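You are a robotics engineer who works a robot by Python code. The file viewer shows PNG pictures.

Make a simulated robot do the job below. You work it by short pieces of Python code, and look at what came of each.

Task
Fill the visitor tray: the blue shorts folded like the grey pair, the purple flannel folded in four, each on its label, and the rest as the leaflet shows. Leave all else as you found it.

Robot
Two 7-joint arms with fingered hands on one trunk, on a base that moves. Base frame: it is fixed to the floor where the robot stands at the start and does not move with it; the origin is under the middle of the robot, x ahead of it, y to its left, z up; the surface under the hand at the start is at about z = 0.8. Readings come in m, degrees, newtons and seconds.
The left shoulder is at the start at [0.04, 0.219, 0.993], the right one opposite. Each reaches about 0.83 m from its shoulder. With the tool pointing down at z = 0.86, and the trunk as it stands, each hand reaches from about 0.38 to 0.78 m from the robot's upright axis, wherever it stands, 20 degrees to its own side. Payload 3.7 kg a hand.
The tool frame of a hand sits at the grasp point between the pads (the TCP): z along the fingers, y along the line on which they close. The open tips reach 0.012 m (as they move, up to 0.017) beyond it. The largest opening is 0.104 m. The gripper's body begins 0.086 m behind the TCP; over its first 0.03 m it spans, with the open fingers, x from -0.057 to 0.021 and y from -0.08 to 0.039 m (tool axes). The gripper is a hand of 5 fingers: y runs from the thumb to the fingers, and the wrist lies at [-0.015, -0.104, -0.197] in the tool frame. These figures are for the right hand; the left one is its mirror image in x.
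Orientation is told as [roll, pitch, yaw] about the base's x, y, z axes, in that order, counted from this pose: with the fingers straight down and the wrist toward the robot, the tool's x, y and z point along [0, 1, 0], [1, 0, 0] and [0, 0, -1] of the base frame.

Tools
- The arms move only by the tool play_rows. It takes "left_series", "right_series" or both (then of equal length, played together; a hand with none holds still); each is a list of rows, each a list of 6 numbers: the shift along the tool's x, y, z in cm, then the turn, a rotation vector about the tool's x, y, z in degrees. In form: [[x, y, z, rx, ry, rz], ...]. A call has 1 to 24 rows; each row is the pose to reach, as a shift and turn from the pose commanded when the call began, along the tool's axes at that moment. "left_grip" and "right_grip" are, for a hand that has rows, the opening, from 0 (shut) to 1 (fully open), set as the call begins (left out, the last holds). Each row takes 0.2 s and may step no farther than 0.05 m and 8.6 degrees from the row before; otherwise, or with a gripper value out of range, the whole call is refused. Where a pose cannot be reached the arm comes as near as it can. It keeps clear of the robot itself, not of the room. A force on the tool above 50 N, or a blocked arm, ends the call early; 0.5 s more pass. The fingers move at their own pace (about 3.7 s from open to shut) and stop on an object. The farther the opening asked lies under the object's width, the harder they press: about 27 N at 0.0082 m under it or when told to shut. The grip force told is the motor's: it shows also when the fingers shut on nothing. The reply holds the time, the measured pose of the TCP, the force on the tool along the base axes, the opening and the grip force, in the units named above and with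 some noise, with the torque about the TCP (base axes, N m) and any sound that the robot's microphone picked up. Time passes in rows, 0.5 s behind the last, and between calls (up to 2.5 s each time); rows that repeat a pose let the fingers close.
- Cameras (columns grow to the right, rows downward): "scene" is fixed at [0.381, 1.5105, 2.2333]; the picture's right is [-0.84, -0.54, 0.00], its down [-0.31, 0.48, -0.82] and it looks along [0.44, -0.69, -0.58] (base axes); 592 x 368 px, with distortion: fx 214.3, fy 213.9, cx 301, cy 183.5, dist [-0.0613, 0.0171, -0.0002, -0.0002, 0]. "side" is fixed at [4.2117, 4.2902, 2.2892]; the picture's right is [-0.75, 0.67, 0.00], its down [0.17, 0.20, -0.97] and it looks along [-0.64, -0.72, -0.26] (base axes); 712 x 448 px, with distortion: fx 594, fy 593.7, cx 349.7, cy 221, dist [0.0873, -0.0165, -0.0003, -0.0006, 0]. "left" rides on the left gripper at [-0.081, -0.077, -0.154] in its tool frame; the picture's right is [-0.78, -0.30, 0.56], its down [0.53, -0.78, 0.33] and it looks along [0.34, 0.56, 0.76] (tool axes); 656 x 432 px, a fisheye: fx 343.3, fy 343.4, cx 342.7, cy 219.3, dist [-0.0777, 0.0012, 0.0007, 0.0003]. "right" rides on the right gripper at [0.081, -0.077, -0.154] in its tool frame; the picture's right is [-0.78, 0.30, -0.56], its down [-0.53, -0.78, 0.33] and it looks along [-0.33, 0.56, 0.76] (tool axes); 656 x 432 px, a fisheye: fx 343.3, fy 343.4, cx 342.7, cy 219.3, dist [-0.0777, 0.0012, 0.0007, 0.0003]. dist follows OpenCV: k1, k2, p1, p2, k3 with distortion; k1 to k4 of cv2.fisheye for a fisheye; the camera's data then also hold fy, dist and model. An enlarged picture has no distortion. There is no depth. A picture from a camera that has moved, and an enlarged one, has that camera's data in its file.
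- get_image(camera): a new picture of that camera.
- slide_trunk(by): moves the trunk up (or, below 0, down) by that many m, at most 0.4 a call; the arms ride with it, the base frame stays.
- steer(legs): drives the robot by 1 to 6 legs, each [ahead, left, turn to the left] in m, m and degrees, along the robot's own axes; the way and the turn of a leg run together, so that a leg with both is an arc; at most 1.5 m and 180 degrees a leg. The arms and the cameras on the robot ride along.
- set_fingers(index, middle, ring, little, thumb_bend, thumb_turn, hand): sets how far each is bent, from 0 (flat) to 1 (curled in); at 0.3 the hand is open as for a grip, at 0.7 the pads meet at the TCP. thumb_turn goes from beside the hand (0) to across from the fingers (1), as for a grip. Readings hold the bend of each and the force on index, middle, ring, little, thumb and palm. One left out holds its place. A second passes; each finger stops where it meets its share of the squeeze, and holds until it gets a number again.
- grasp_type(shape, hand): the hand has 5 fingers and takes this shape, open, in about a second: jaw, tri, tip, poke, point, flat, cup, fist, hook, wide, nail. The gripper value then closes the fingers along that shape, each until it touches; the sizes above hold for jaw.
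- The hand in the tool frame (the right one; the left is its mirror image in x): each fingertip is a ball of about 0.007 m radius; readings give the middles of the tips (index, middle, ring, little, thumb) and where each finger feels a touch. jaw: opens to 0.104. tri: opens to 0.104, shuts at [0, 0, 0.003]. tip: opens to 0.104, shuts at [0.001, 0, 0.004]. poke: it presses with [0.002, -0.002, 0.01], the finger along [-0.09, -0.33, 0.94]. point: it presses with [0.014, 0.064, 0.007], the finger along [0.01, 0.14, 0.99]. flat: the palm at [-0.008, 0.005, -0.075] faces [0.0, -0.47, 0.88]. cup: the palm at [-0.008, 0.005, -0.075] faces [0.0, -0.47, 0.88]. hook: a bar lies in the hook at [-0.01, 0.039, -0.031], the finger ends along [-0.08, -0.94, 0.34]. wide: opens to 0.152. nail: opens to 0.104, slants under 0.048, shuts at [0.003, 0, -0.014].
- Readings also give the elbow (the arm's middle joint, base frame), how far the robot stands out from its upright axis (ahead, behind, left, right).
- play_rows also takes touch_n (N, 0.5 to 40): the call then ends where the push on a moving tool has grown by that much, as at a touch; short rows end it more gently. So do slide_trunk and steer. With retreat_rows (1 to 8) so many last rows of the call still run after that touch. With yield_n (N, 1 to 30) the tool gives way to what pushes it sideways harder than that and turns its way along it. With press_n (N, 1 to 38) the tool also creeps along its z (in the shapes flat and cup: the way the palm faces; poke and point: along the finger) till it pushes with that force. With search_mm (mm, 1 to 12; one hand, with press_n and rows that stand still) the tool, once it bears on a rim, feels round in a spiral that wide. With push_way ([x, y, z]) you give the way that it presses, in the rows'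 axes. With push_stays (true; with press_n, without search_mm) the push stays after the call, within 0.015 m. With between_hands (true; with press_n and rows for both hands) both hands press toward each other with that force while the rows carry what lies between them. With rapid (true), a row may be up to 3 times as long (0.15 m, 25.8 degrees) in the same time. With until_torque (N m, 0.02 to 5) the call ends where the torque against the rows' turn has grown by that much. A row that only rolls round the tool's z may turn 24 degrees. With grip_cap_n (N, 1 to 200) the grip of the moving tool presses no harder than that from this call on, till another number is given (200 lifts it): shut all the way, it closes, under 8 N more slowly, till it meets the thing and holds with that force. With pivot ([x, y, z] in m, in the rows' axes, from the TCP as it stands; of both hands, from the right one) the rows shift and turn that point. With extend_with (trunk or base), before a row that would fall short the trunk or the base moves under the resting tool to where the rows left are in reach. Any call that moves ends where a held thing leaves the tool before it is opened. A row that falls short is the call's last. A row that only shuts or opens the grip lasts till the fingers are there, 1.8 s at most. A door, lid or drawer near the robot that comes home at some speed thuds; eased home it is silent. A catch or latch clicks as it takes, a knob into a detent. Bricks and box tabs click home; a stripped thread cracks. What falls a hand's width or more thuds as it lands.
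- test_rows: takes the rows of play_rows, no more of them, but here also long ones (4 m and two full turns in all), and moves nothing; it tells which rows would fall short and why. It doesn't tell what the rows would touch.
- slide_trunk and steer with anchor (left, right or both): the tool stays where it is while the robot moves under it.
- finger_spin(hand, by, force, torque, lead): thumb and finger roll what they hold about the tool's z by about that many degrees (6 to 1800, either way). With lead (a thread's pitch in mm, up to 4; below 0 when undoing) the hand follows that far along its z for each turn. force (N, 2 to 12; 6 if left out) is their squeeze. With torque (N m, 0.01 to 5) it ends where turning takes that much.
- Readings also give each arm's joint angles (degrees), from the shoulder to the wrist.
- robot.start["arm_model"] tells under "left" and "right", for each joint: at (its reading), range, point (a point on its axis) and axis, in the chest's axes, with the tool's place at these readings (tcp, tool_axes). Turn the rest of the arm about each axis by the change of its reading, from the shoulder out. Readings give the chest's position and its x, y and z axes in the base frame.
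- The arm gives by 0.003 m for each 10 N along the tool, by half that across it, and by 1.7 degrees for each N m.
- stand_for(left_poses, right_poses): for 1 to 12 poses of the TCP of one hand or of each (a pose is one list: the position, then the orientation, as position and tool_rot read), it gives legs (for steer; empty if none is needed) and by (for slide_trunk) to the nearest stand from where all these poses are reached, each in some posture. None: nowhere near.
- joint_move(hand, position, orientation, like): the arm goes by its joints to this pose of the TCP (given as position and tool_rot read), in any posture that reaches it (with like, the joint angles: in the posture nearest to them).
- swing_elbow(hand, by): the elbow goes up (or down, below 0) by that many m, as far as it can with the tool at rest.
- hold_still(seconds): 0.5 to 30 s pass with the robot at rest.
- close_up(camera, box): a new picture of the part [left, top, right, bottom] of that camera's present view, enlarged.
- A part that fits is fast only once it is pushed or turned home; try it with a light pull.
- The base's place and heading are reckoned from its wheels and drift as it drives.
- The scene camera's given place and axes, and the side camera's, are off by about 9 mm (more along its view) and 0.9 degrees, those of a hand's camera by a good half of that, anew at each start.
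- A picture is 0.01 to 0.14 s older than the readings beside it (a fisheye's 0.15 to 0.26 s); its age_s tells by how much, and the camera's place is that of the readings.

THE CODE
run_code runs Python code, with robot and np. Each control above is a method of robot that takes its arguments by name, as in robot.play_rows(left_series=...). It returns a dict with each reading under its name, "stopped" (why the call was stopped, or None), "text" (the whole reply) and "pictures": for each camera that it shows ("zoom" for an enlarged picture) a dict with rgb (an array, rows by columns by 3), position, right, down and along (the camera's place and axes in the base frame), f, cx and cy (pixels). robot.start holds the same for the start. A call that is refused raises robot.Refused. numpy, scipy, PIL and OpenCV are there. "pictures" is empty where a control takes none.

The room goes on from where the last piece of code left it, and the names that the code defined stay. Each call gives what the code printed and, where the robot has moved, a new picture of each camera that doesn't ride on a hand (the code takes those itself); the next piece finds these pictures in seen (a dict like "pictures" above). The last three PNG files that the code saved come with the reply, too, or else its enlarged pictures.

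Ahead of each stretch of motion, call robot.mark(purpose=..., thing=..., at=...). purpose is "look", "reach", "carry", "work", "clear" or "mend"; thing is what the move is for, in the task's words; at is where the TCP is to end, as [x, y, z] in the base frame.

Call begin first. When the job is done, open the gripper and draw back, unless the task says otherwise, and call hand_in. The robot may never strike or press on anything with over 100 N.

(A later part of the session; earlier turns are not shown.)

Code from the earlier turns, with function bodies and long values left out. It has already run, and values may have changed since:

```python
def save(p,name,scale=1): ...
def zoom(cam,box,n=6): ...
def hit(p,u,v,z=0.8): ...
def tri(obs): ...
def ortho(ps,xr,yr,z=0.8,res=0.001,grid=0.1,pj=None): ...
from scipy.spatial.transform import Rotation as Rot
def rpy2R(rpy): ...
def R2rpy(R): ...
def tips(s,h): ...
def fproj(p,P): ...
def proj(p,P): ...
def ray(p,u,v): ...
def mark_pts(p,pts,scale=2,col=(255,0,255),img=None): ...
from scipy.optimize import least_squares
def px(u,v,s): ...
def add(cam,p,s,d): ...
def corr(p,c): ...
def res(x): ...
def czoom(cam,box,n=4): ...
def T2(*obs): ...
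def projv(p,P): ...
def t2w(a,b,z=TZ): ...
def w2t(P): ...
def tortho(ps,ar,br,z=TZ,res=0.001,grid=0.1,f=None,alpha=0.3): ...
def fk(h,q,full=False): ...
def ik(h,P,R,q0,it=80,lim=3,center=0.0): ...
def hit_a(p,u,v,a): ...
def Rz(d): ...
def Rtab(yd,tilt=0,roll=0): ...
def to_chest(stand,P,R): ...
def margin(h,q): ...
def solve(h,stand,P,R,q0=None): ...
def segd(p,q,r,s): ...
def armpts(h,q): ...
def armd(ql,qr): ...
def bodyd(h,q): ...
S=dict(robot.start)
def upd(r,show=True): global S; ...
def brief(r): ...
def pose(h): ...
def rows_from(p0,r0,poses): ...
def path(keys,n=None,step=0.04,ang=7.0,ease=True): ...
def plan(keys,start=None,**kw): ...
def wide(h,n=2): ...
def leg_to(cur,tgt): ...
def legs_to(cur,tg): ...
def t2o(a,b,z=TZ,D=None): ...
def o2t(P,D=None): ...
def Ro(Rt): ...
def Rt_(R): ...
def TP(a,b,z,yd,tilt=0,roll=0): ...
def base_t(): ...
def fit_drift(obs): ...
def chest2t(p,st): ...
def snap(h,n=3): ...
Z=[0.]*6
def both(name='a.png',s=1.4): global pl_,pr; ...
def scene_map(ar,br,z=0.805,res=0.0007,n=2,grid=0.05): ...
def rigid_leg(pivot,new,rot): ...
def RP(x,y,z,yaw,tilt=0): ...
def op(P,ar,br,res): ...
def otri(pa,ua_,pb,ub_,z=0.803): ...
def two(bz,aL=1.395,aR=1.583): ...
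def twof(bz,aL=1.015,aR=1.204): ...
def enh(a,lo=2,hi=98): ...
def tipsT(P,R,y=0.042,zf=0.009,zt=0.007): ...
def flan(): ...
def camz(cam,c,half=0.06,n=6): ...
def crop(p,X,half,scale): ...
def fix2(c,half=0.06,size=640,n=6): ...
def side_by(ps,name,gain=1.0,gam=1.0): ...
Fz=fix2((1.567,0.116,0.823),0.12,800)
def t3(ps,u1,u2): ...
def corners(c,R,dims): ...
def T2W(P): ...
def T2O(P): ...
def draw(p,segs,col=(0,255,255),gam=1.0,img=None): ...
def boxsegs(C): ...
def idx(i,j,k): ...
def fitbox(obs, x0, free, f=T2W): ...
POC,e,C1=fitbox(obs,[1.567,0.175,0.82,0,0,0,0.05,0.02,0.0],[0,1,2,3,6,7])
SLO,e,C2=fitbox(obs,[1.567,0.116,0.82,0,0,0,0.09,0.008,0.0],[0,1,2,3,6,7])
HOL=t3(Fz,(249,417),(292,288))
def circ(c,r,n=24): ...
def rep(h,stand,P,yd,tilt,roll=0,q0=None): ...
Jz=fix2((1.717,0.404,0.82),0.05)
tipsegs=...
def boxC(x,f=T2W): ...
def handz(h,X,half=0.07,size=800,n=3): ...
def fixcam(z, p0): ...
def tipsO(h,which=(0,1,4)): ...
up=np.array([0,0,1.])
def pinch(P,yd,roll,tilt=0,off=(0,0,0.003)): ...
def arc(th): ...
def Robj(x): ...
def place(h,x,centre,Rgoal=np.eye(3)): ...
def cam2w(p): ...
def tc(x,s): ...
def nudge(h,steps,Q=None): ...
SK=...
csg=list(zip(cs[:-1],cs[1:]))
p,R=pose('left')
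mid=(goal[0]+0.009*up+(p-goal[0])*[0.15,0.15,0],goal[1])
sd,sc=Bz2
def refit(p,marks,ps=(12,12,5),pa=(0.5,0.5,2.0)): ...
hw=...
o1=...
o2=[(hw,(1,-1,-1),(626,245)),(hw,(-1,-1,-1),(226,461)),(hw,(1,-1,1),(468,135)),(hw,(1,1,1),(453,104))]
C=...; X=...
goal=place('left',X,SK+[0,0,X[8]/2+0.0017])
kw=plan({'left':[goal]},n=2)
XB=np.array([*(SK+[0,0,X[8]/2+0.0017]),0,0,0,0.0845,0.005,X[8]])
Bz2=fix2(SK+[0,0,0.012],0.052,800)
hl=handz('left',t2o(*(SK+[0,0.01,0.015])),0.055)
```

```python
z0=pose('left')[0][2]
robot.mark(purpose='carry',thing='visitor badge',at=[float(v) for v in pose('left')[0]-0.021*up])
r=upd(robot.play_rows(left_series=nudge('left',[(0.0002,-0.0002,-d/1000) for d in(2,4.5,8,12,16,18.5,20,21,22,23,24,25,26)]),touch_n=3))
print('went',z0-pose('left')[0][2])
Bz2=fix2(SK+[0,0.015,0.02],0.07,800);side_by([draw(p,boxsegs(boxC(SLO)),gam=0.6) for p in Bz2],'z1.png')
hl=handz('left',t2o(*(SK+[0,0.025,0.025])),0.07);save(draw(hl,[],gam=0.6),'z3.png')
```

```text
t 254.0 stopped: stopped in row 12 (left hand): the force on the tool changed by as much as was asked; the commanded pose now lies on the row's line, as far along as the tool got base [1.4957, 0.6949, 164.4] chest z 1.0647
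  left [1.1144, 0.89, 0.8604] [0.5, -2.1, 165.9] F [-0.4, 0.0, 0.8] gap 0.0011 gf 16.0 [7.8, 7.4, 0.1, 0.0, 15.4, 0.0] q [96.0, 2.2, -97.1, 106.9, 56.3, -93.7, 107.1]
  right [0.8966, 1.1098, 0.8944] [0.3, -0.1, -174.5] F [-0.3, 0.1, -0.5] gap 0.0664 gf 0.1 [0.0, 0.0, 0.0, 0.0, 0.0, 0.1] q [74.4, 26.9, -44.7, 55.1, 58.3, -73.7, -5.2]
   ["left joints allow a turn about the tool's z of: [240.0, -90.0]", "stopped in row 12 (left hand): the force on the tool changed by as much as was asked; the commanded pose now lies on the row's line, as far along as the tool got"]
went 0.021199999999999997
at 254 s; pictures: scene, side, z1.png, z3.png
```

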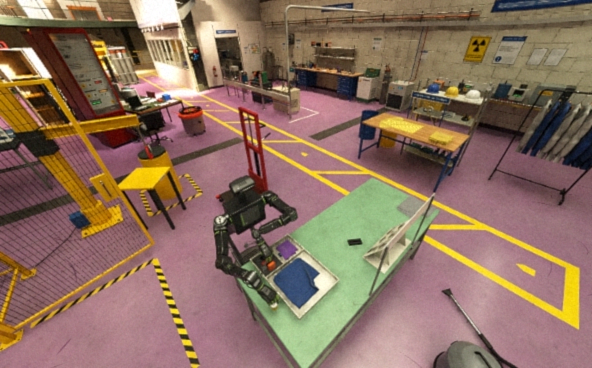

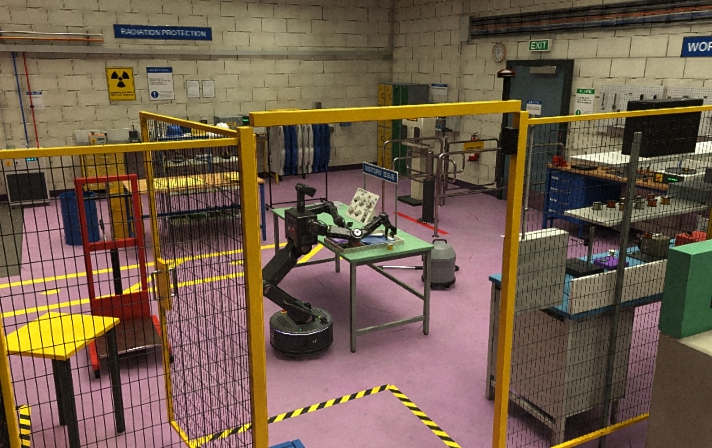

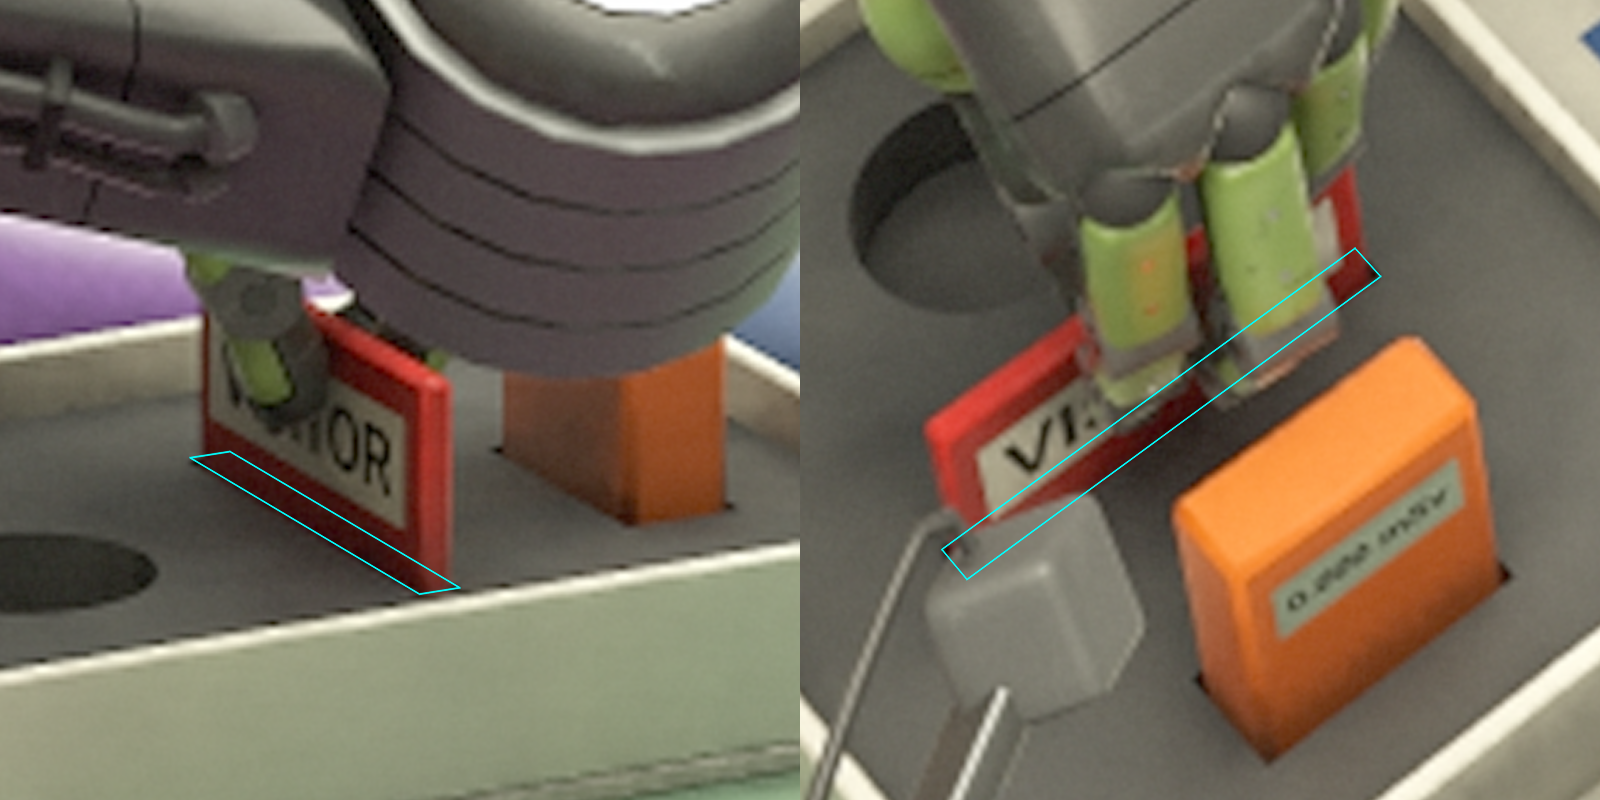

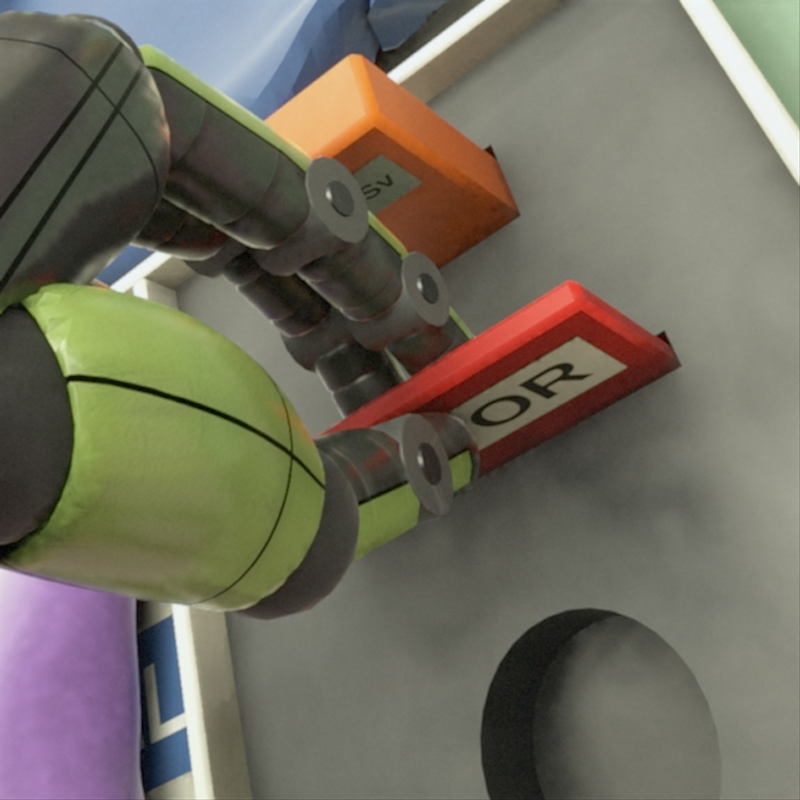

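```python
robot.mark(purpose='reach',thing='ear plugs jar',at=[float(v) for v in t2o(1.717,0.404,0.838)])
r=upd(robot.grasp_type(shape='tri',hand='right'))
JT,e=t3(Jz,(321,184),(307,255));print(JT,e)
def cyl(c,r,z0,z1,f=T2W):
    out=[]
    for z in(z0,z1):
        cs=f(circ([c[0],c[1],z],r,32));out+=list(zip(cs[:-1],cs[1:]))
    return out
for p,(u0,u1) in[(Jz[0],(178,464))]:
    print('body dia',(u1-u0)*((t2w(*JT)-p['position'])@p['along'])/p['f'])
p=Fz[0];print('hole dia',(326-172)*((t2w(*HOL[0])-p['position'])@p['along'])/p['f'])
Jz2=fix2(JT+[0,0,0.02],0.075,800);side_by([draw(p,tipsegs('right')+cyl(JT,0.0215,0.799,JT[2]),gam=0.7) for p in Jz2],'z1.png')
hr=handz('right',t2o(*(JT+[0,0,0.015])),0.08);save(draw(hr,cyl(JT,0.0215,0.799,JT[2],T2O)+tipsO('right'),gam=0.7),'z2.png')
```

```text
t 254.9 stopped: None base [1.4957, 0.6949, 164.4] chest z 1.0647
  left [1.1142, 0.8898, 0.8604] [0.5, -2.1, 166.0] F [-0.5, 0.2, 0.7] gap 0.0011 gf 17.1 [7.9, 7.5, 0.1, 0.0, 15.3, 0.0] q [96.0, 2.2, -97.1, 106.9, 56.3, -93.7, 107.1]
  right [0.8967, 1.1098, 0.8945] [0.3, -0.1, -174.5] F [-0.4, 0.1, -0.3] gap 0.0961 gf 0.1 [0.1, 0.0, 0.1, 0.1, 0.0, 0.1] q [74.4, 26.9, -44.7, 55.1, 58.3, -73.7, -5.1]
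[1.7169 0.4039 0.8423] 0.0003
body dia 0.04439222502274926
hole dia 0.04588271054605762
at 265 s; pictures: scene, side, z1.png, z2.png
```

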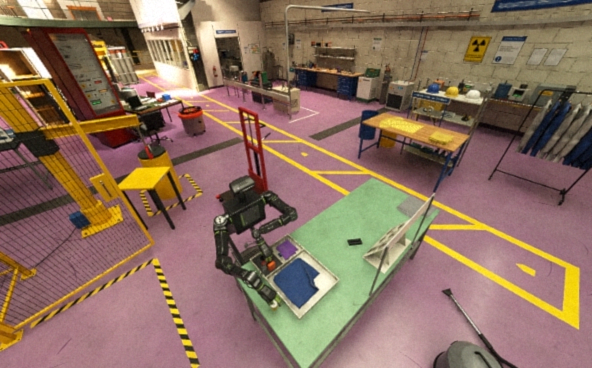

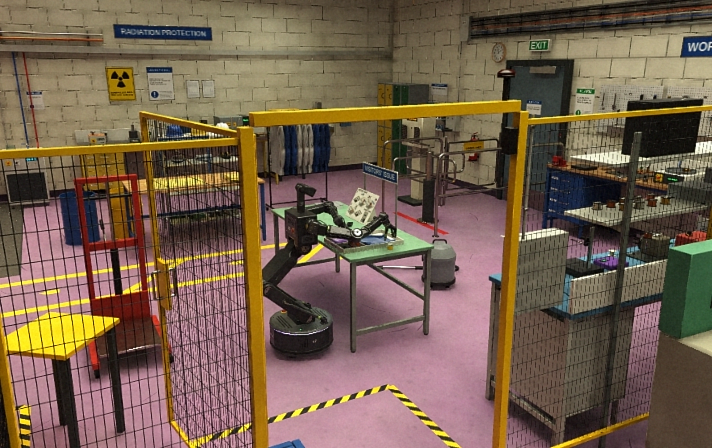

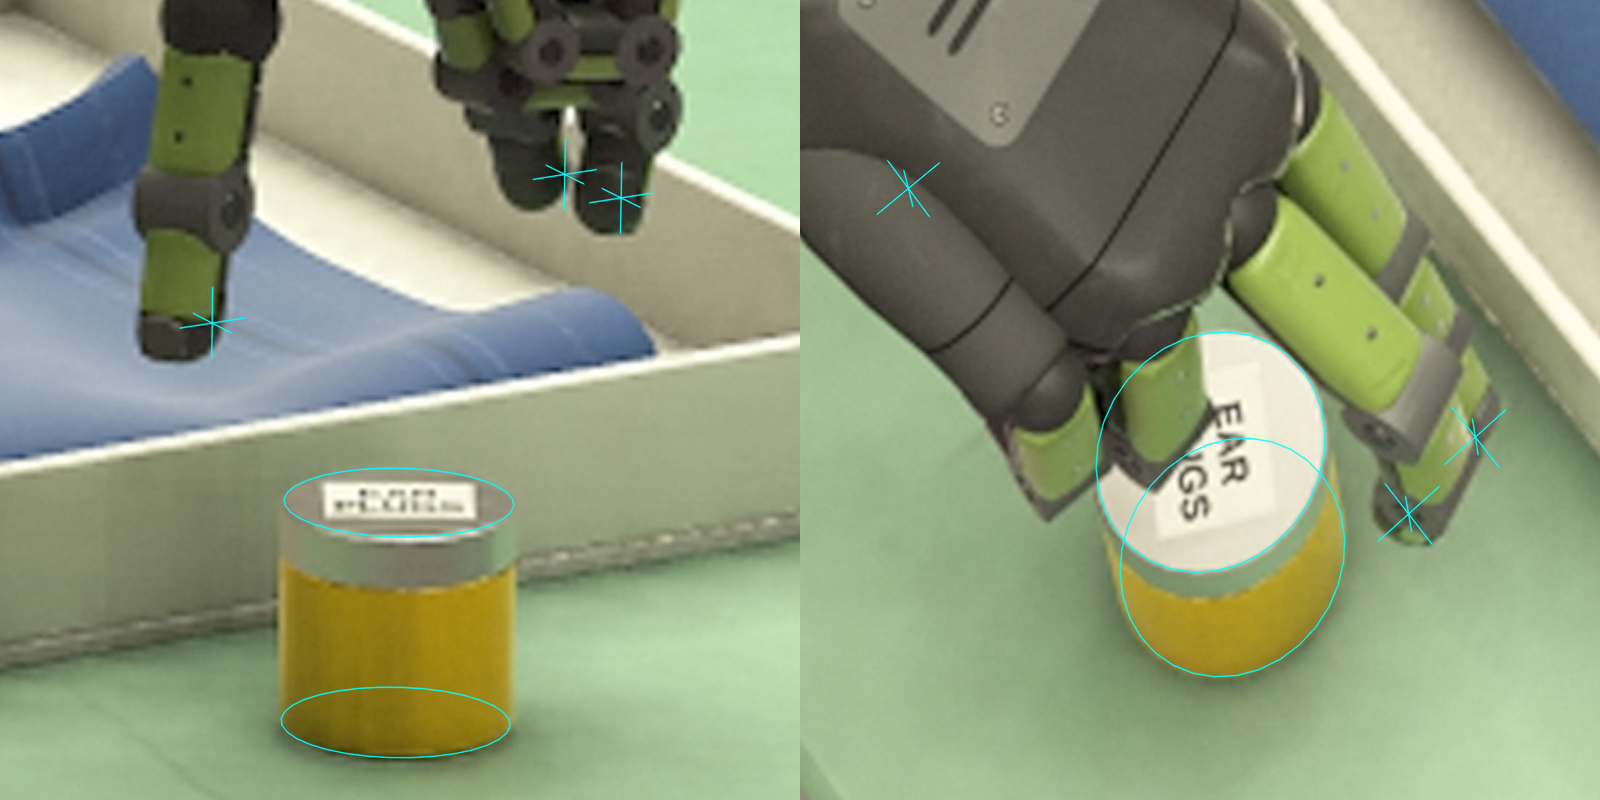

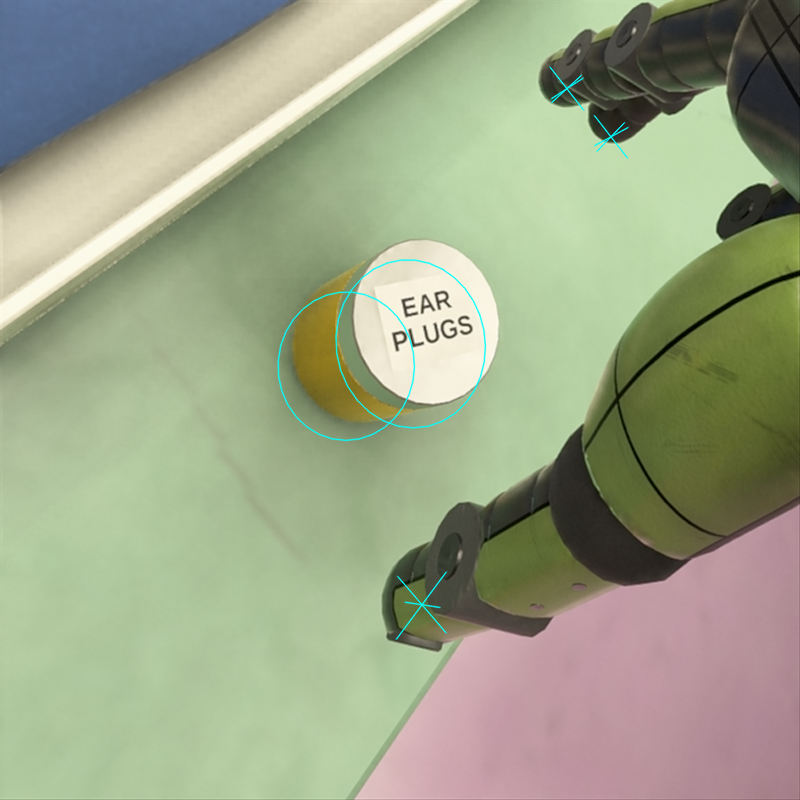

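```python
p,R=pose('left')
kl=[(p+0.04*up,R),TP(1.53,0.125,0.94,92,1),TP(1.36,0.10,0.975,90,0),TP(1.20,0.08,0.985,90,0)]
pl2=[(p,R)]*3+[(p+0.004*up,R),(p+0.016*up,R)]+path([(p+0.016*up,R)]+kl,step=0.038,ang=6.5);N=len(pl2)
GJ=np.array([JT[0]-0.001,JT[1]+0.0055,0.8355])
kr=[TP(GJ[0],GJ[1],0.865,112,0),TP(*GJ,112,0)]
pr_=path([pose('right')]+kr,n=9);pr_+= [pr_[-1]]*(N-9)
kw=dict(right_series=rows_from(*pose('right'),pr_),left_series=rows_from(p,R,pl2));print(N)
t=robot.test_rows(**kw)['text'];print(t[:200])
if t.startswith('every row'):
    robot.mark(purpose='reach',thing='ear plugs jar',at=[float(v) for v in kr[-1][0]])
    r=upd(robot.play_rows(**kw,right_grip=0.58,left_grip=0.16))
    Jz2=fix2(JT+[0,0,-0.005],0.06,800);side_by([draw(p,cyl(JT,0.0215,0.799,JT[2]),gam=0.7) for p in Jz2],'z1.png')
    hr=handz('right',t2o(*(JT+[0,0.005,-0.005])),0.06);save(draw(hr,tipsO('right'),gam=0.7),'z2.png')
    Fz2=fix2((1.567,0.116,0.835),0.11,800);side_by([draw(p,boxsegs(boxC(SLO))+cyl(HOL[0],0.023,0.8264,0.8264),gam=0.7) for p in Fz2],'z3.png')
```

```text
18
every row is in reach
left fingertips at the last pose, as now bent (base frame): [[1.056, 0.531, 0.98], [1.05, 0.515, 0.981], [1.056, 0.495, 1.05], [1.053, 0.484, 1.055], [1.068, 0.518, 0.981]]
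right
t 272.0 stopped: None base [1.4957, 0.6949, 164.4] chest z 1.0648
  left [1.0592, 0.5205, 0.9845] [-0.2, 0.3, 163.6] F [-0.5, -0.1, 0.2] gap 0.0167 gf 0.1 [0.0, 0.1, 0.0, 0.0, 0.0, 0.0] q [102.3, 80.2, -73.9, 135.5, 81.8, -86.8, 54.4]
  right [0.8898, 1.107, 0.8362] [0.2, -0.1, -174.5] F [-0.3, 0.1, -0.3] gap 0.0589 gf 0.0 [0.1, 0.0, 0.0, 0.0, 0.0, 0.1] q [69.4, 25.4, -44.9, 52.0, 57.0, -67.1, -7.3]
   ["left joints allow a turn about the tool's z of: [220.0, -130.0]", "right joints allow a turn about the tool's z of: [90.0, -30.0]"]
at 272 s; pictures: scene, side, z1.png, z2.png, z3.png
```

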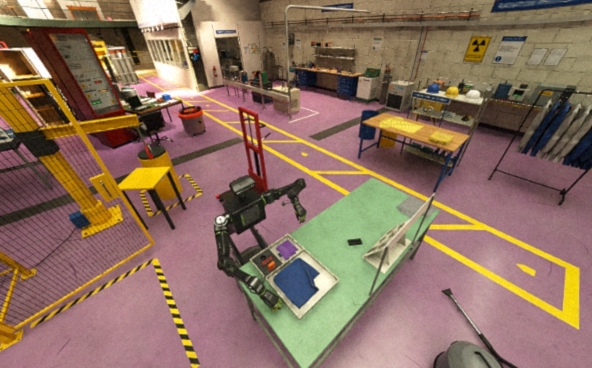

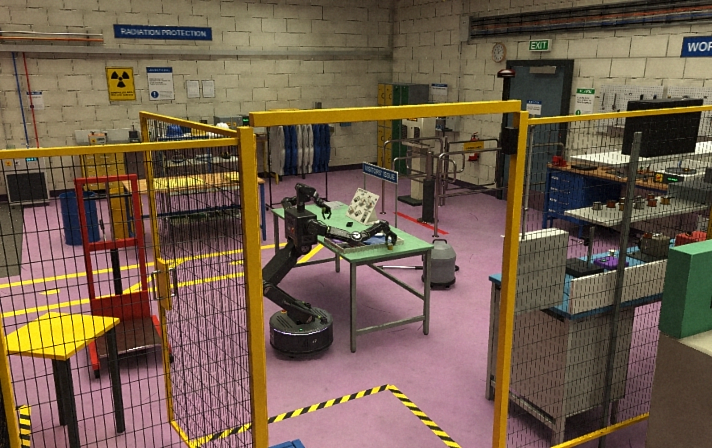

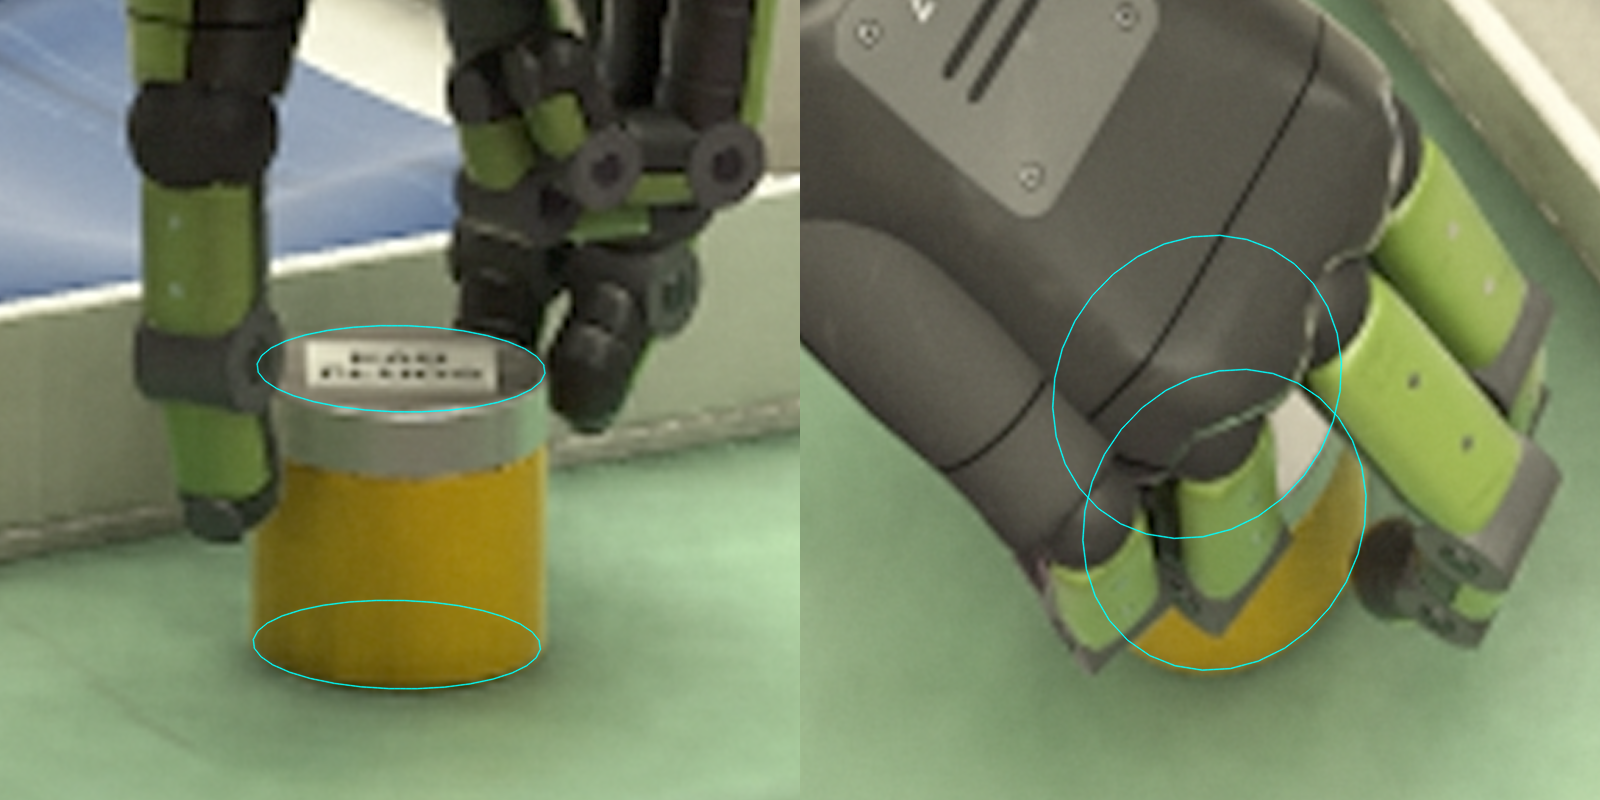

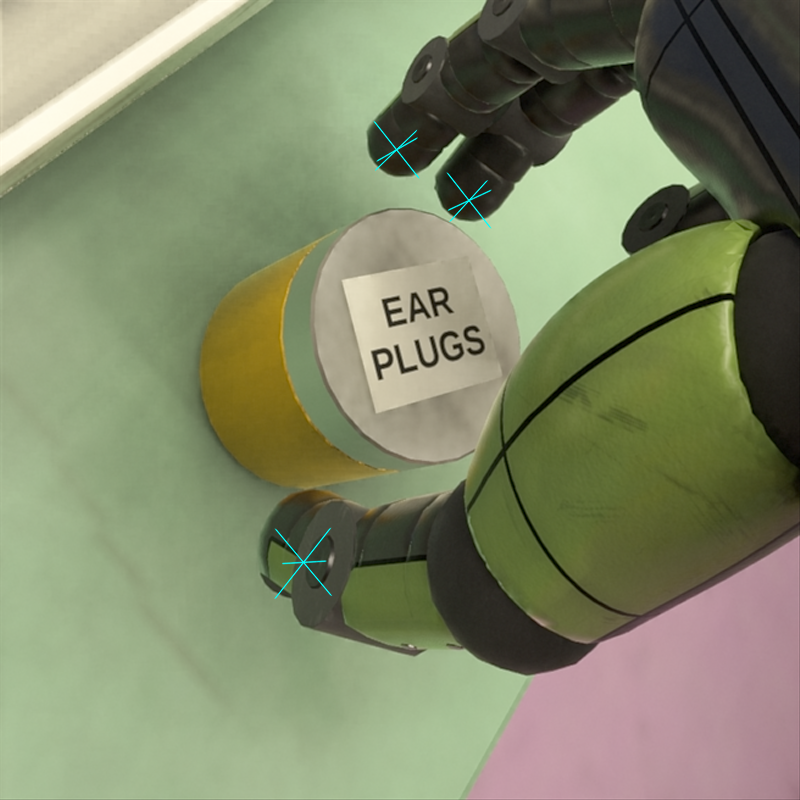

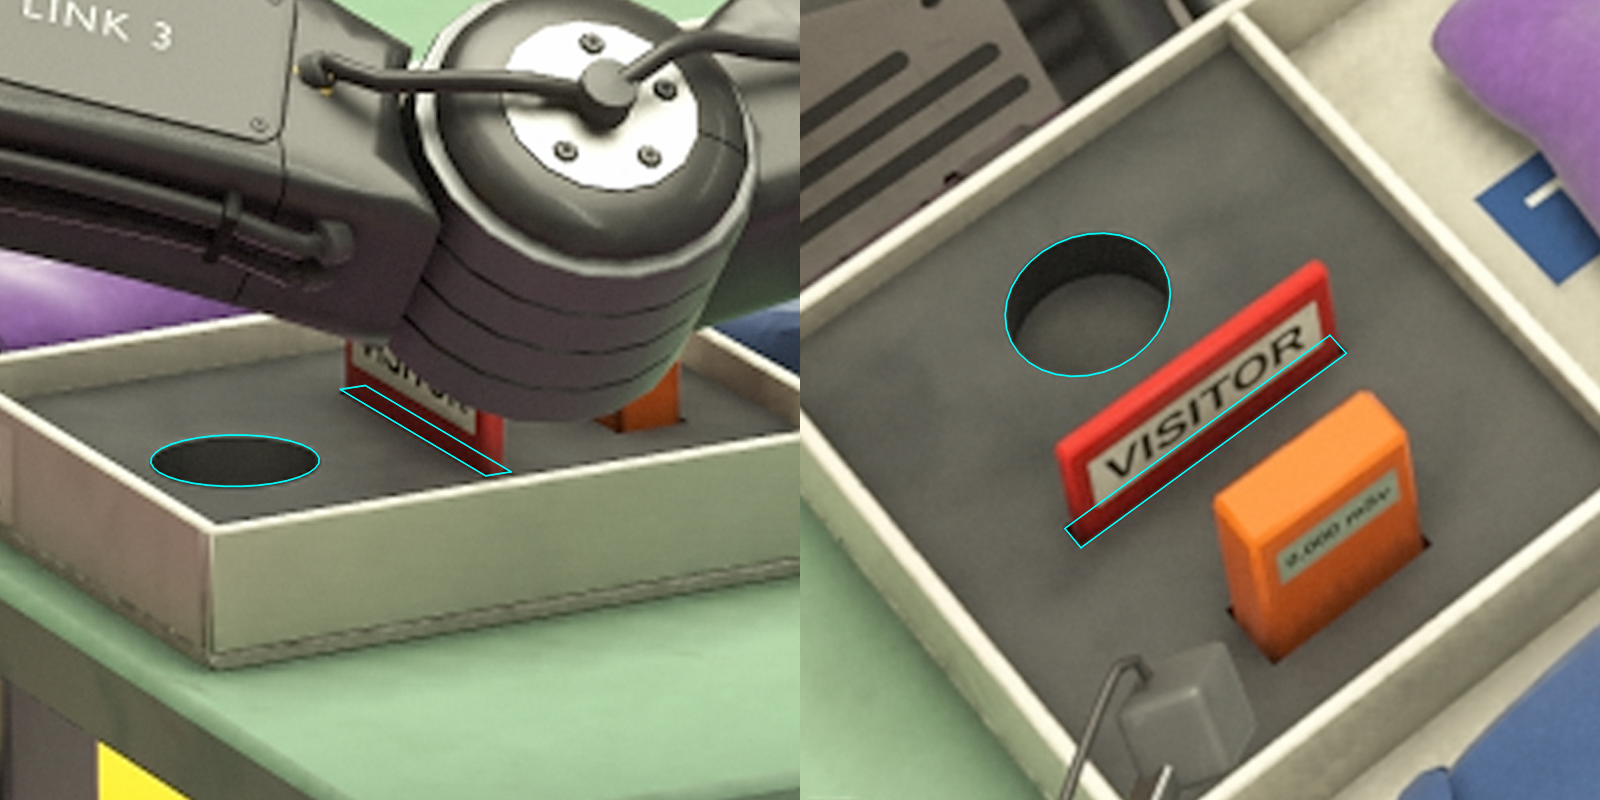

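```python
robot.mark(purpose='reach',thing='ear plugs jar',at=[float(v) for v in pose('right')[0]])
r=upd(robot.play_rows(right_series=[Z],right_grip=0,grip_cap_n=14))
print(S['right_finger forces'],S.get('right_touch'))
p,R=pose('right');HK=np.array([1.5703,0.0637,0.8264])
dzj=p[2]-0.799
kr=[(p+0.035*up,R),TP(1.71,0.35,0.92,122,0),TP(1.665,0.19,0.938,150,0),TP(1.59,0.08,0.915,172,0),TP(HK[0]-0.001,HK[1]+0.004,HK[2]+dzj+0.018,175,0)]
kw=plan({'right':kr},step=0.028,ang=5.5);print(len(kw['right_series']))
t=robot.test_rows(**kw)['text'];print(t[:200])
if t.startswith('every row') and 0.03<S['right_finger_gap']<0.046 and S['right_gripper_force']>8:
    robot.mark(purpose='carry',thing='ear plugs jar',at=[float(v) for v in kr[-1][0]-0.038*up])
    r=upd(robot.play_rows(**kw))
    print(S['right_finger forces'],S.get('right_touch'),o2t(np.array(S['right_elbow'])))
    Jz2=fix2(HK+[0,0,0.03],0.06,800);side_by([draw(p,cyl(HK,0.023,0.8264,0.8264)+cyl(HK,0.0215,0.8444,0.8877),gam=0.7) for p in Jz2],'z1.png')
    hr=handz('right',t2o(*(HK+[0,0.015,0.025])),0.07);save(draw(hr,[],gam=0.6),'z2.png')
```

```text
t 274.2 stopped: None base [1.4957, 0.6949, 164.4] chest z 1.0648
  left [1.0593, 0.5204, 0.9844] [-0.2, 0.3, 163.6] F [-0.3, 0.3, 0.1] gap 0.0167 gf 0.0 [0.0, 0.1, 0.0, 0.1, 0.0, 0.1] q [102.3, 80.2, -73.9, 135.5, 81.8, -86.8, 54.4]
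  right [0.8898, 1.107, 0.8361] [0.2, -0.1, -174.5] F [-0.1, 0.2, -0.5] gap 0.0375 gf 9.6 [3.7, 4.5, 0.1, 0.1, 7.8, 0.0] q [69.3, 25.4, -44.9, 52.0, 57.0, -67.1, -7.3]
   ["right joints allow a turn about the tool's z of: [90.0, -30.0]"]
[3.7, 4.5, 0.1, 0.1, 7.8, 0.0] [[0.0064, 0.0195, 0.0043], [-0.0062, 0.0213, 0.003], None, None, [0.0006, -0.0212, 0.003]]
18
every row is in reach
right fingertips at the last pose, as now bent (base frame): [[1.175, 0.846, 0.876], [1.159, 0.85, 0.876], [1.156, 0.886, 0.941], [1.146, 0.89, 0.947], [1.187, 0.896, 0.878]]
t 278.2 stopped: None base [1.4957, 0.6949, 164.4] chest z 1.0649
  left [1.0595, 0.5203, 0.9845] [-0.2, 0.3, 163.6] F [-0.5, 0.2, 0.5] gap 0.0167 gf 0.1 [0.1, 0.0, 0.0, 0.1, 0.1, 0.0] q [102.3, 80.1, -73.9, 135.4, 81.7, -86.8, 54.4]
  right [1.1774, 0.8704, 0.8803] [0.0, 0.5, -111.5] F [0.1, 0.1, -0.8] gap 0.0381 gf 9.3 [3.9, 5.3, 0.1, 0.1, 8.7, 0.1] q [52.3, 39.9, -41.1, 124.7, 86.0, -87.5, -13.2]
   ["right joints allow a turn about the tool's z of: [150.0, -180.0]"]
[3.9, 5.3, 0.1, 0.1, 8.7, 0.1] [[0.006, 0.0186, 0.0049], [-0.0076, 0.0205, 0.0031], None, None, [-0.0011, -0.0227, 0.003]] [ 1.8988 -0.0348  0.923 ]
at 278 s; pictures: scene, side, z1.png, z2.png
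```

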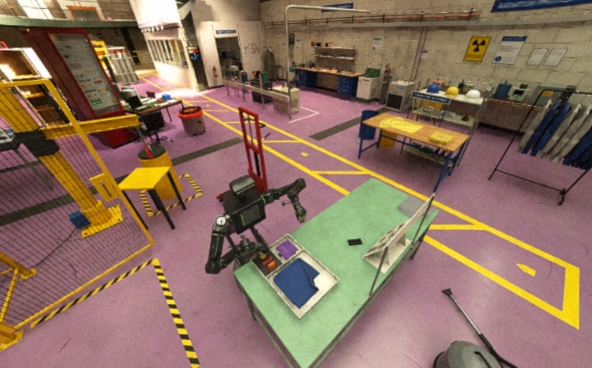

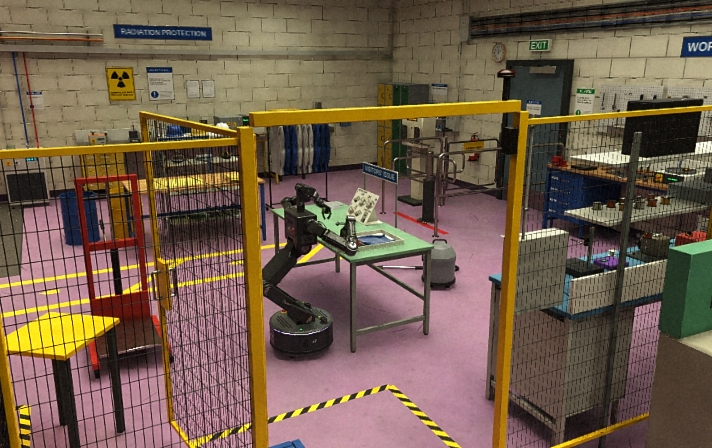

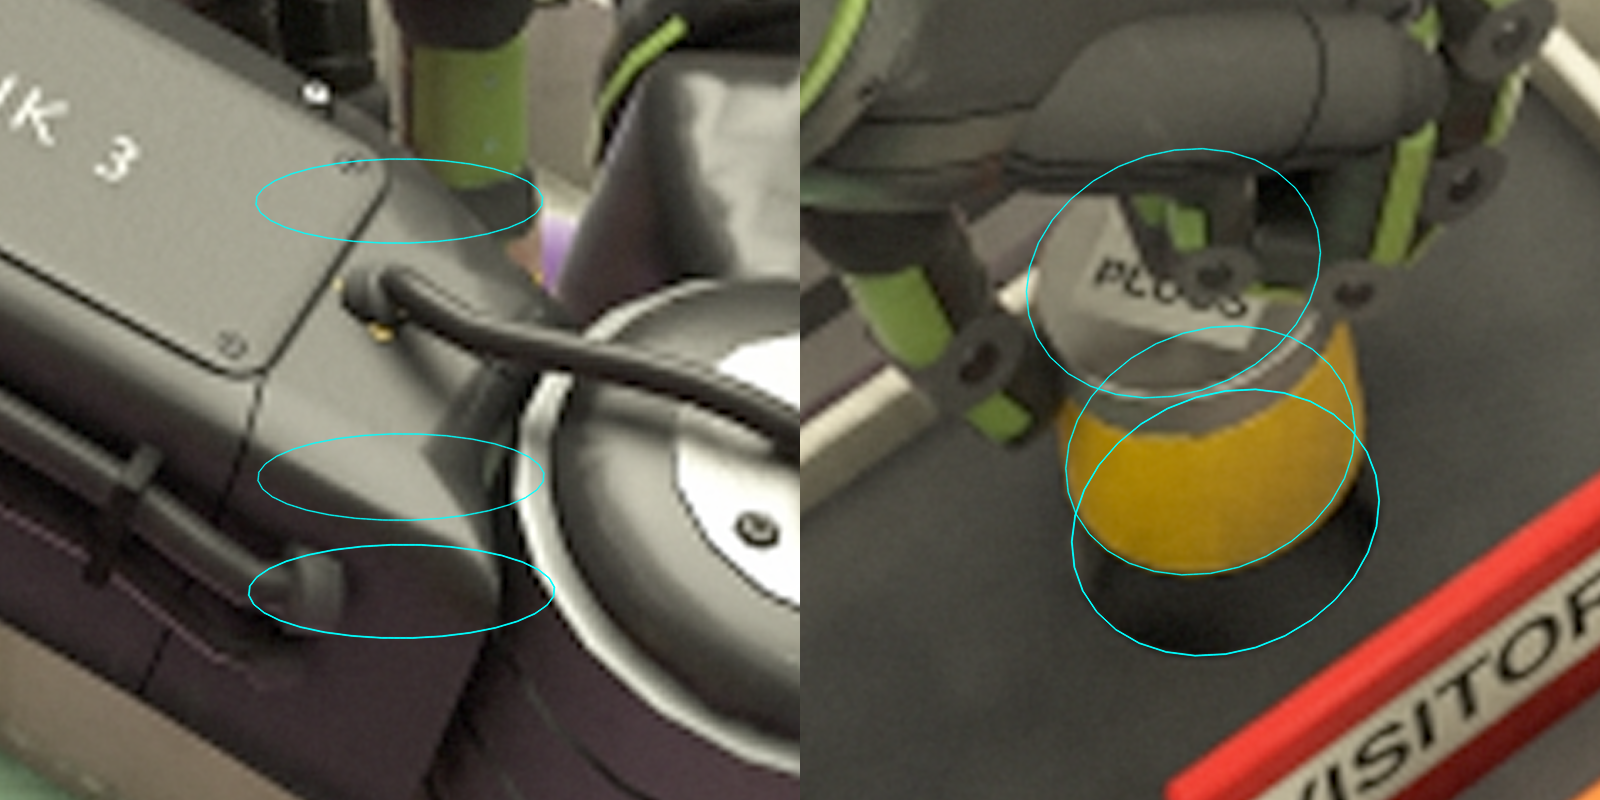

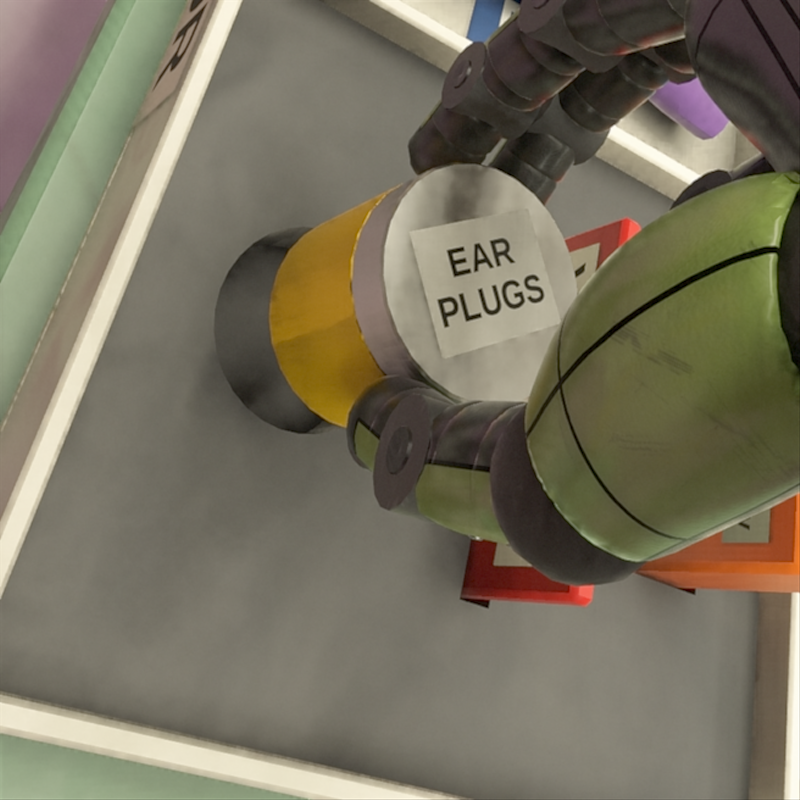

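```python
def rad(p,uv,c,n):
    d=ray(p,*uv);o=p['position'];P=o+d*((c-o)@n)/(d@n);return np.linalg.norm(P-c)
def refit2(p,marks,holepts,ps=(12,12,5),pa=(0.5,0.5,2.0)):
    def mk(v):
        q=dict(p);q['position']=p['position']+v[:3]*1e-3;Q=Rot.from_rotvec(np.radians(v[3:])).as_matrix()
        for k in('right','down','along'): q[k]=Q@p[k]
        return q
    def res(v):
        q=mk(v);return np.concatenate([(proj(q,t2w(*P))-uv)*((t2w(*P)-q['position'])@q['along'])/q['f']*4000 for P,uv in marks]+[[(rad(q,uv,t2w(*HK),up)-0.023)*4000 for uv in holepts],v[:3]/ps,v[3:]/pa])
    s=least_squares(res,np.zeros(6));print('cam fix',np.round(s.x,2),np.round(s.fun[:-6]*0.25,2));return mk(s.x)
def fitjar(bot,top,x0,H=0.0433):
    def geo(x):
        n=np.array([x[3],x[4],1]);n/=np.linalg.norm(n);c=np.array(x[:3]);return t2w(*c),t2w(*(c+H*n)),t2w(*(c+n))-t2w(*c)
    def res(x):
        cb,ct,n=geo(x);return np.array([(rad(p,uv,cb,n)-0.0213)*1000 for p,uv in bot]+[(rad(p,uv,ct,n)-0.0213)*1000 for p,uv in top]+[x[3]*5,x[4]*5])
    s=least_squares(res,x0,x_scale=[1e-3]*3+[0.02]*2);return s.x,np.round(s.fun,1)
hw=refit2(cam2w(hr),[(tc(SLO,(1,-1,1)),(460,599)),(tc(SLO,(1,1,1)),(489,607)),(tc(POC,(1,1,1)),(696,594))],[(215,318),(228,275),(262,238),(305,227),(222,368),(250,410),(300,433),(325,430)])
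sc=Jz2[1]
bot=[(hw,q) for q in[(270,320),(280,275),(303,238),(280,370),(310,408),(340,425)]]+[(sc,q) for q in[(300,540),(385,573),(470,556),(530,510),(565,430)]]
top=[(hw,q) for q in[(384,270),(398,215),(430,173),(470,164),(520,183),(560,230),(400,340),(440,388),(470,401)]]+[(sc,q) for q in[(238,290),(290,385),(350,400),(450,380)]]
J,e=fitjar(bot,top,[*(HK+[0,0,0.017]),0,0]);print(np.round(J[:3]-HK,4),np.degrees(J[3:]),e)
jt=J[:3]+0.0433*np.array([J[3],J[4],1])
sg=cyl(HK,0.023,0.8264,0.8264)+cyl(J,0.0213,J[2],J[2])+cyl(jt,0.0213,jt[2],jt[2])
side_by([draw(p,sg+boxsegs(boxC(SLO)),gam=0.6) for p in(hw,sc)],'z1.png')
```

```text
cam fix [ 6.12  1.24  4.94 -0.04  0.13 -0.49] [ 0.16 -0.2  -0.21  0.01  0.04  0.06 -0.   -0.15  0.01 -0.08  0.03  0.07  0.02 -0.39]
[0.0004 0.0021 0.0208] [-0.7433  1.4341] [ 0.4 -0.3  0.1  0.9  0.9  1.1  0.  -0.3 -0.2  0.1  1.1  0.1 -0.3  0.7  0.7  0.9  1.2  0.3  0.4  0.1 -0.1  0.5  0.1  0.4 -0.1  0.1]
at 278 s; pictures: z1.png
```

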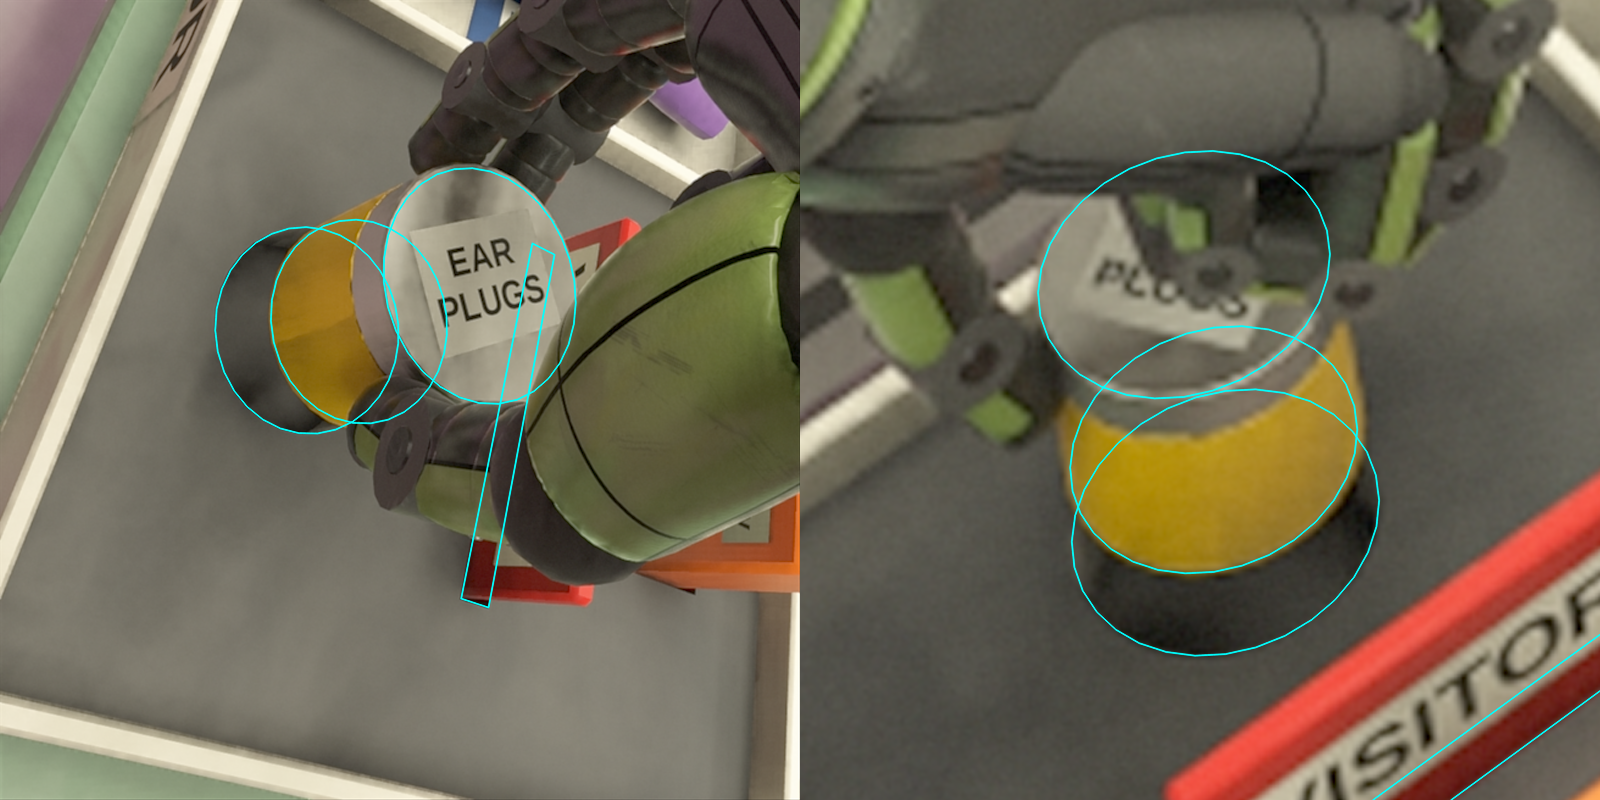

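```python
def fitjar(bot,top,x0,H=0.0433):
    def geo(x):
        n=np.array([x[3],x[4],1]);n/=np.linalg.norm(n);c=np.array(x[:3]);return t2w(*c),t2w(*(c+H*n)),t2w(*(c+n))-t2w(*c)
    def res(x):
        cb,ct,n=geo(x);return np.array([(rad(p,uv,cb,n)-x[5])*1000 for p,uv in bot]+[(rad(p,uv,ct,n)-x[6])*1000 for p,uv in top]+[x[3]*5,x[4]*5])
    s=least_squares(res,x0,x_scale=[1e-3]*3+[0.02]*2+[1e-3]*2);return s.x,np.round(s.fun,1)
J,e=fitjar(bot,top,[*(HK+[0,0,0.017]),0,0,0.022,0.022]);d=J[:3]-HK;print(np.round(d,4),np.degrees(J[3:5]),J[5:],e)
if np.abs(d[:2]).max()<0.004 and 0.014<d[2]<0.023:
    dz=min(d[2],0.019)-0.003
    robot.mark(purpose='carry',thing='ear plugs jar',at=[float(v) for v in pose('right')[0]-0.039*up])
    r=upd(robot.play_rows(right_series=nudge('right',[(-d[0]*s,-d[1]*s,-dz*t) for s,t in((0.5,0.35),(1,0.78),(1,1))])))
    Jz2=fix2(HK+[0,0,0.012],0.04,800)
    hr=handz('right',t2o(*(HK+[0,0.005,0.012])),0.05)
    side_by([draw(hr,[],gam=0.6),draw(Jz2[1],cyl(HK,0.023,0.8264,0.8264),gam=0.6)],'z1.png')
```

```text
[0.0005 0.0021 0.0214] [-0.8825  1.551 ] [0.0219 0.0218] [ 0.1 -0.6 -0.3  0.6  0.5  0.5 -0.4 -0.5 -0.4 -0.2  0.7  0.1 -0.4  0.3  0.1 -0.1  0.   0.3  0.2 -0.3 -0.6  0.2 -0.1  0.2 -0.1  0.1]
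t 279.0 stopped: None base [1.4957, 0.6949, 164.4] chest z 1.0649
  left [1.0595, 0.5203, 0.9844] [-0.2, 0.3, 163.6] F [-0.4, 0.1, 0.3] gap 0.0167 gf 0.0 [0.1, 0.0, 0.0, 0.1, 0.0, 0.0] q [102.3, 80.2, -73.9, 135.4, 81.7, -86.7, 54.4]
  right [1.1788, 0.8699, 0.8644] [0.1, 0.4, -111.6] F [-0.1, 0.1, -0.7] gap 0.0381 gf 10.5 [4.0, 5.2, 0.0, 0.0, 8.7, 0.0] q [49.9, 40.5, -41.8, 125.1, 84.1, -85.9, -14.3]
   ["right joints allow a turn about the tool's z of: [150.0, -180.0]"]
at 279 s; pictures: scene, side, z1.png
```

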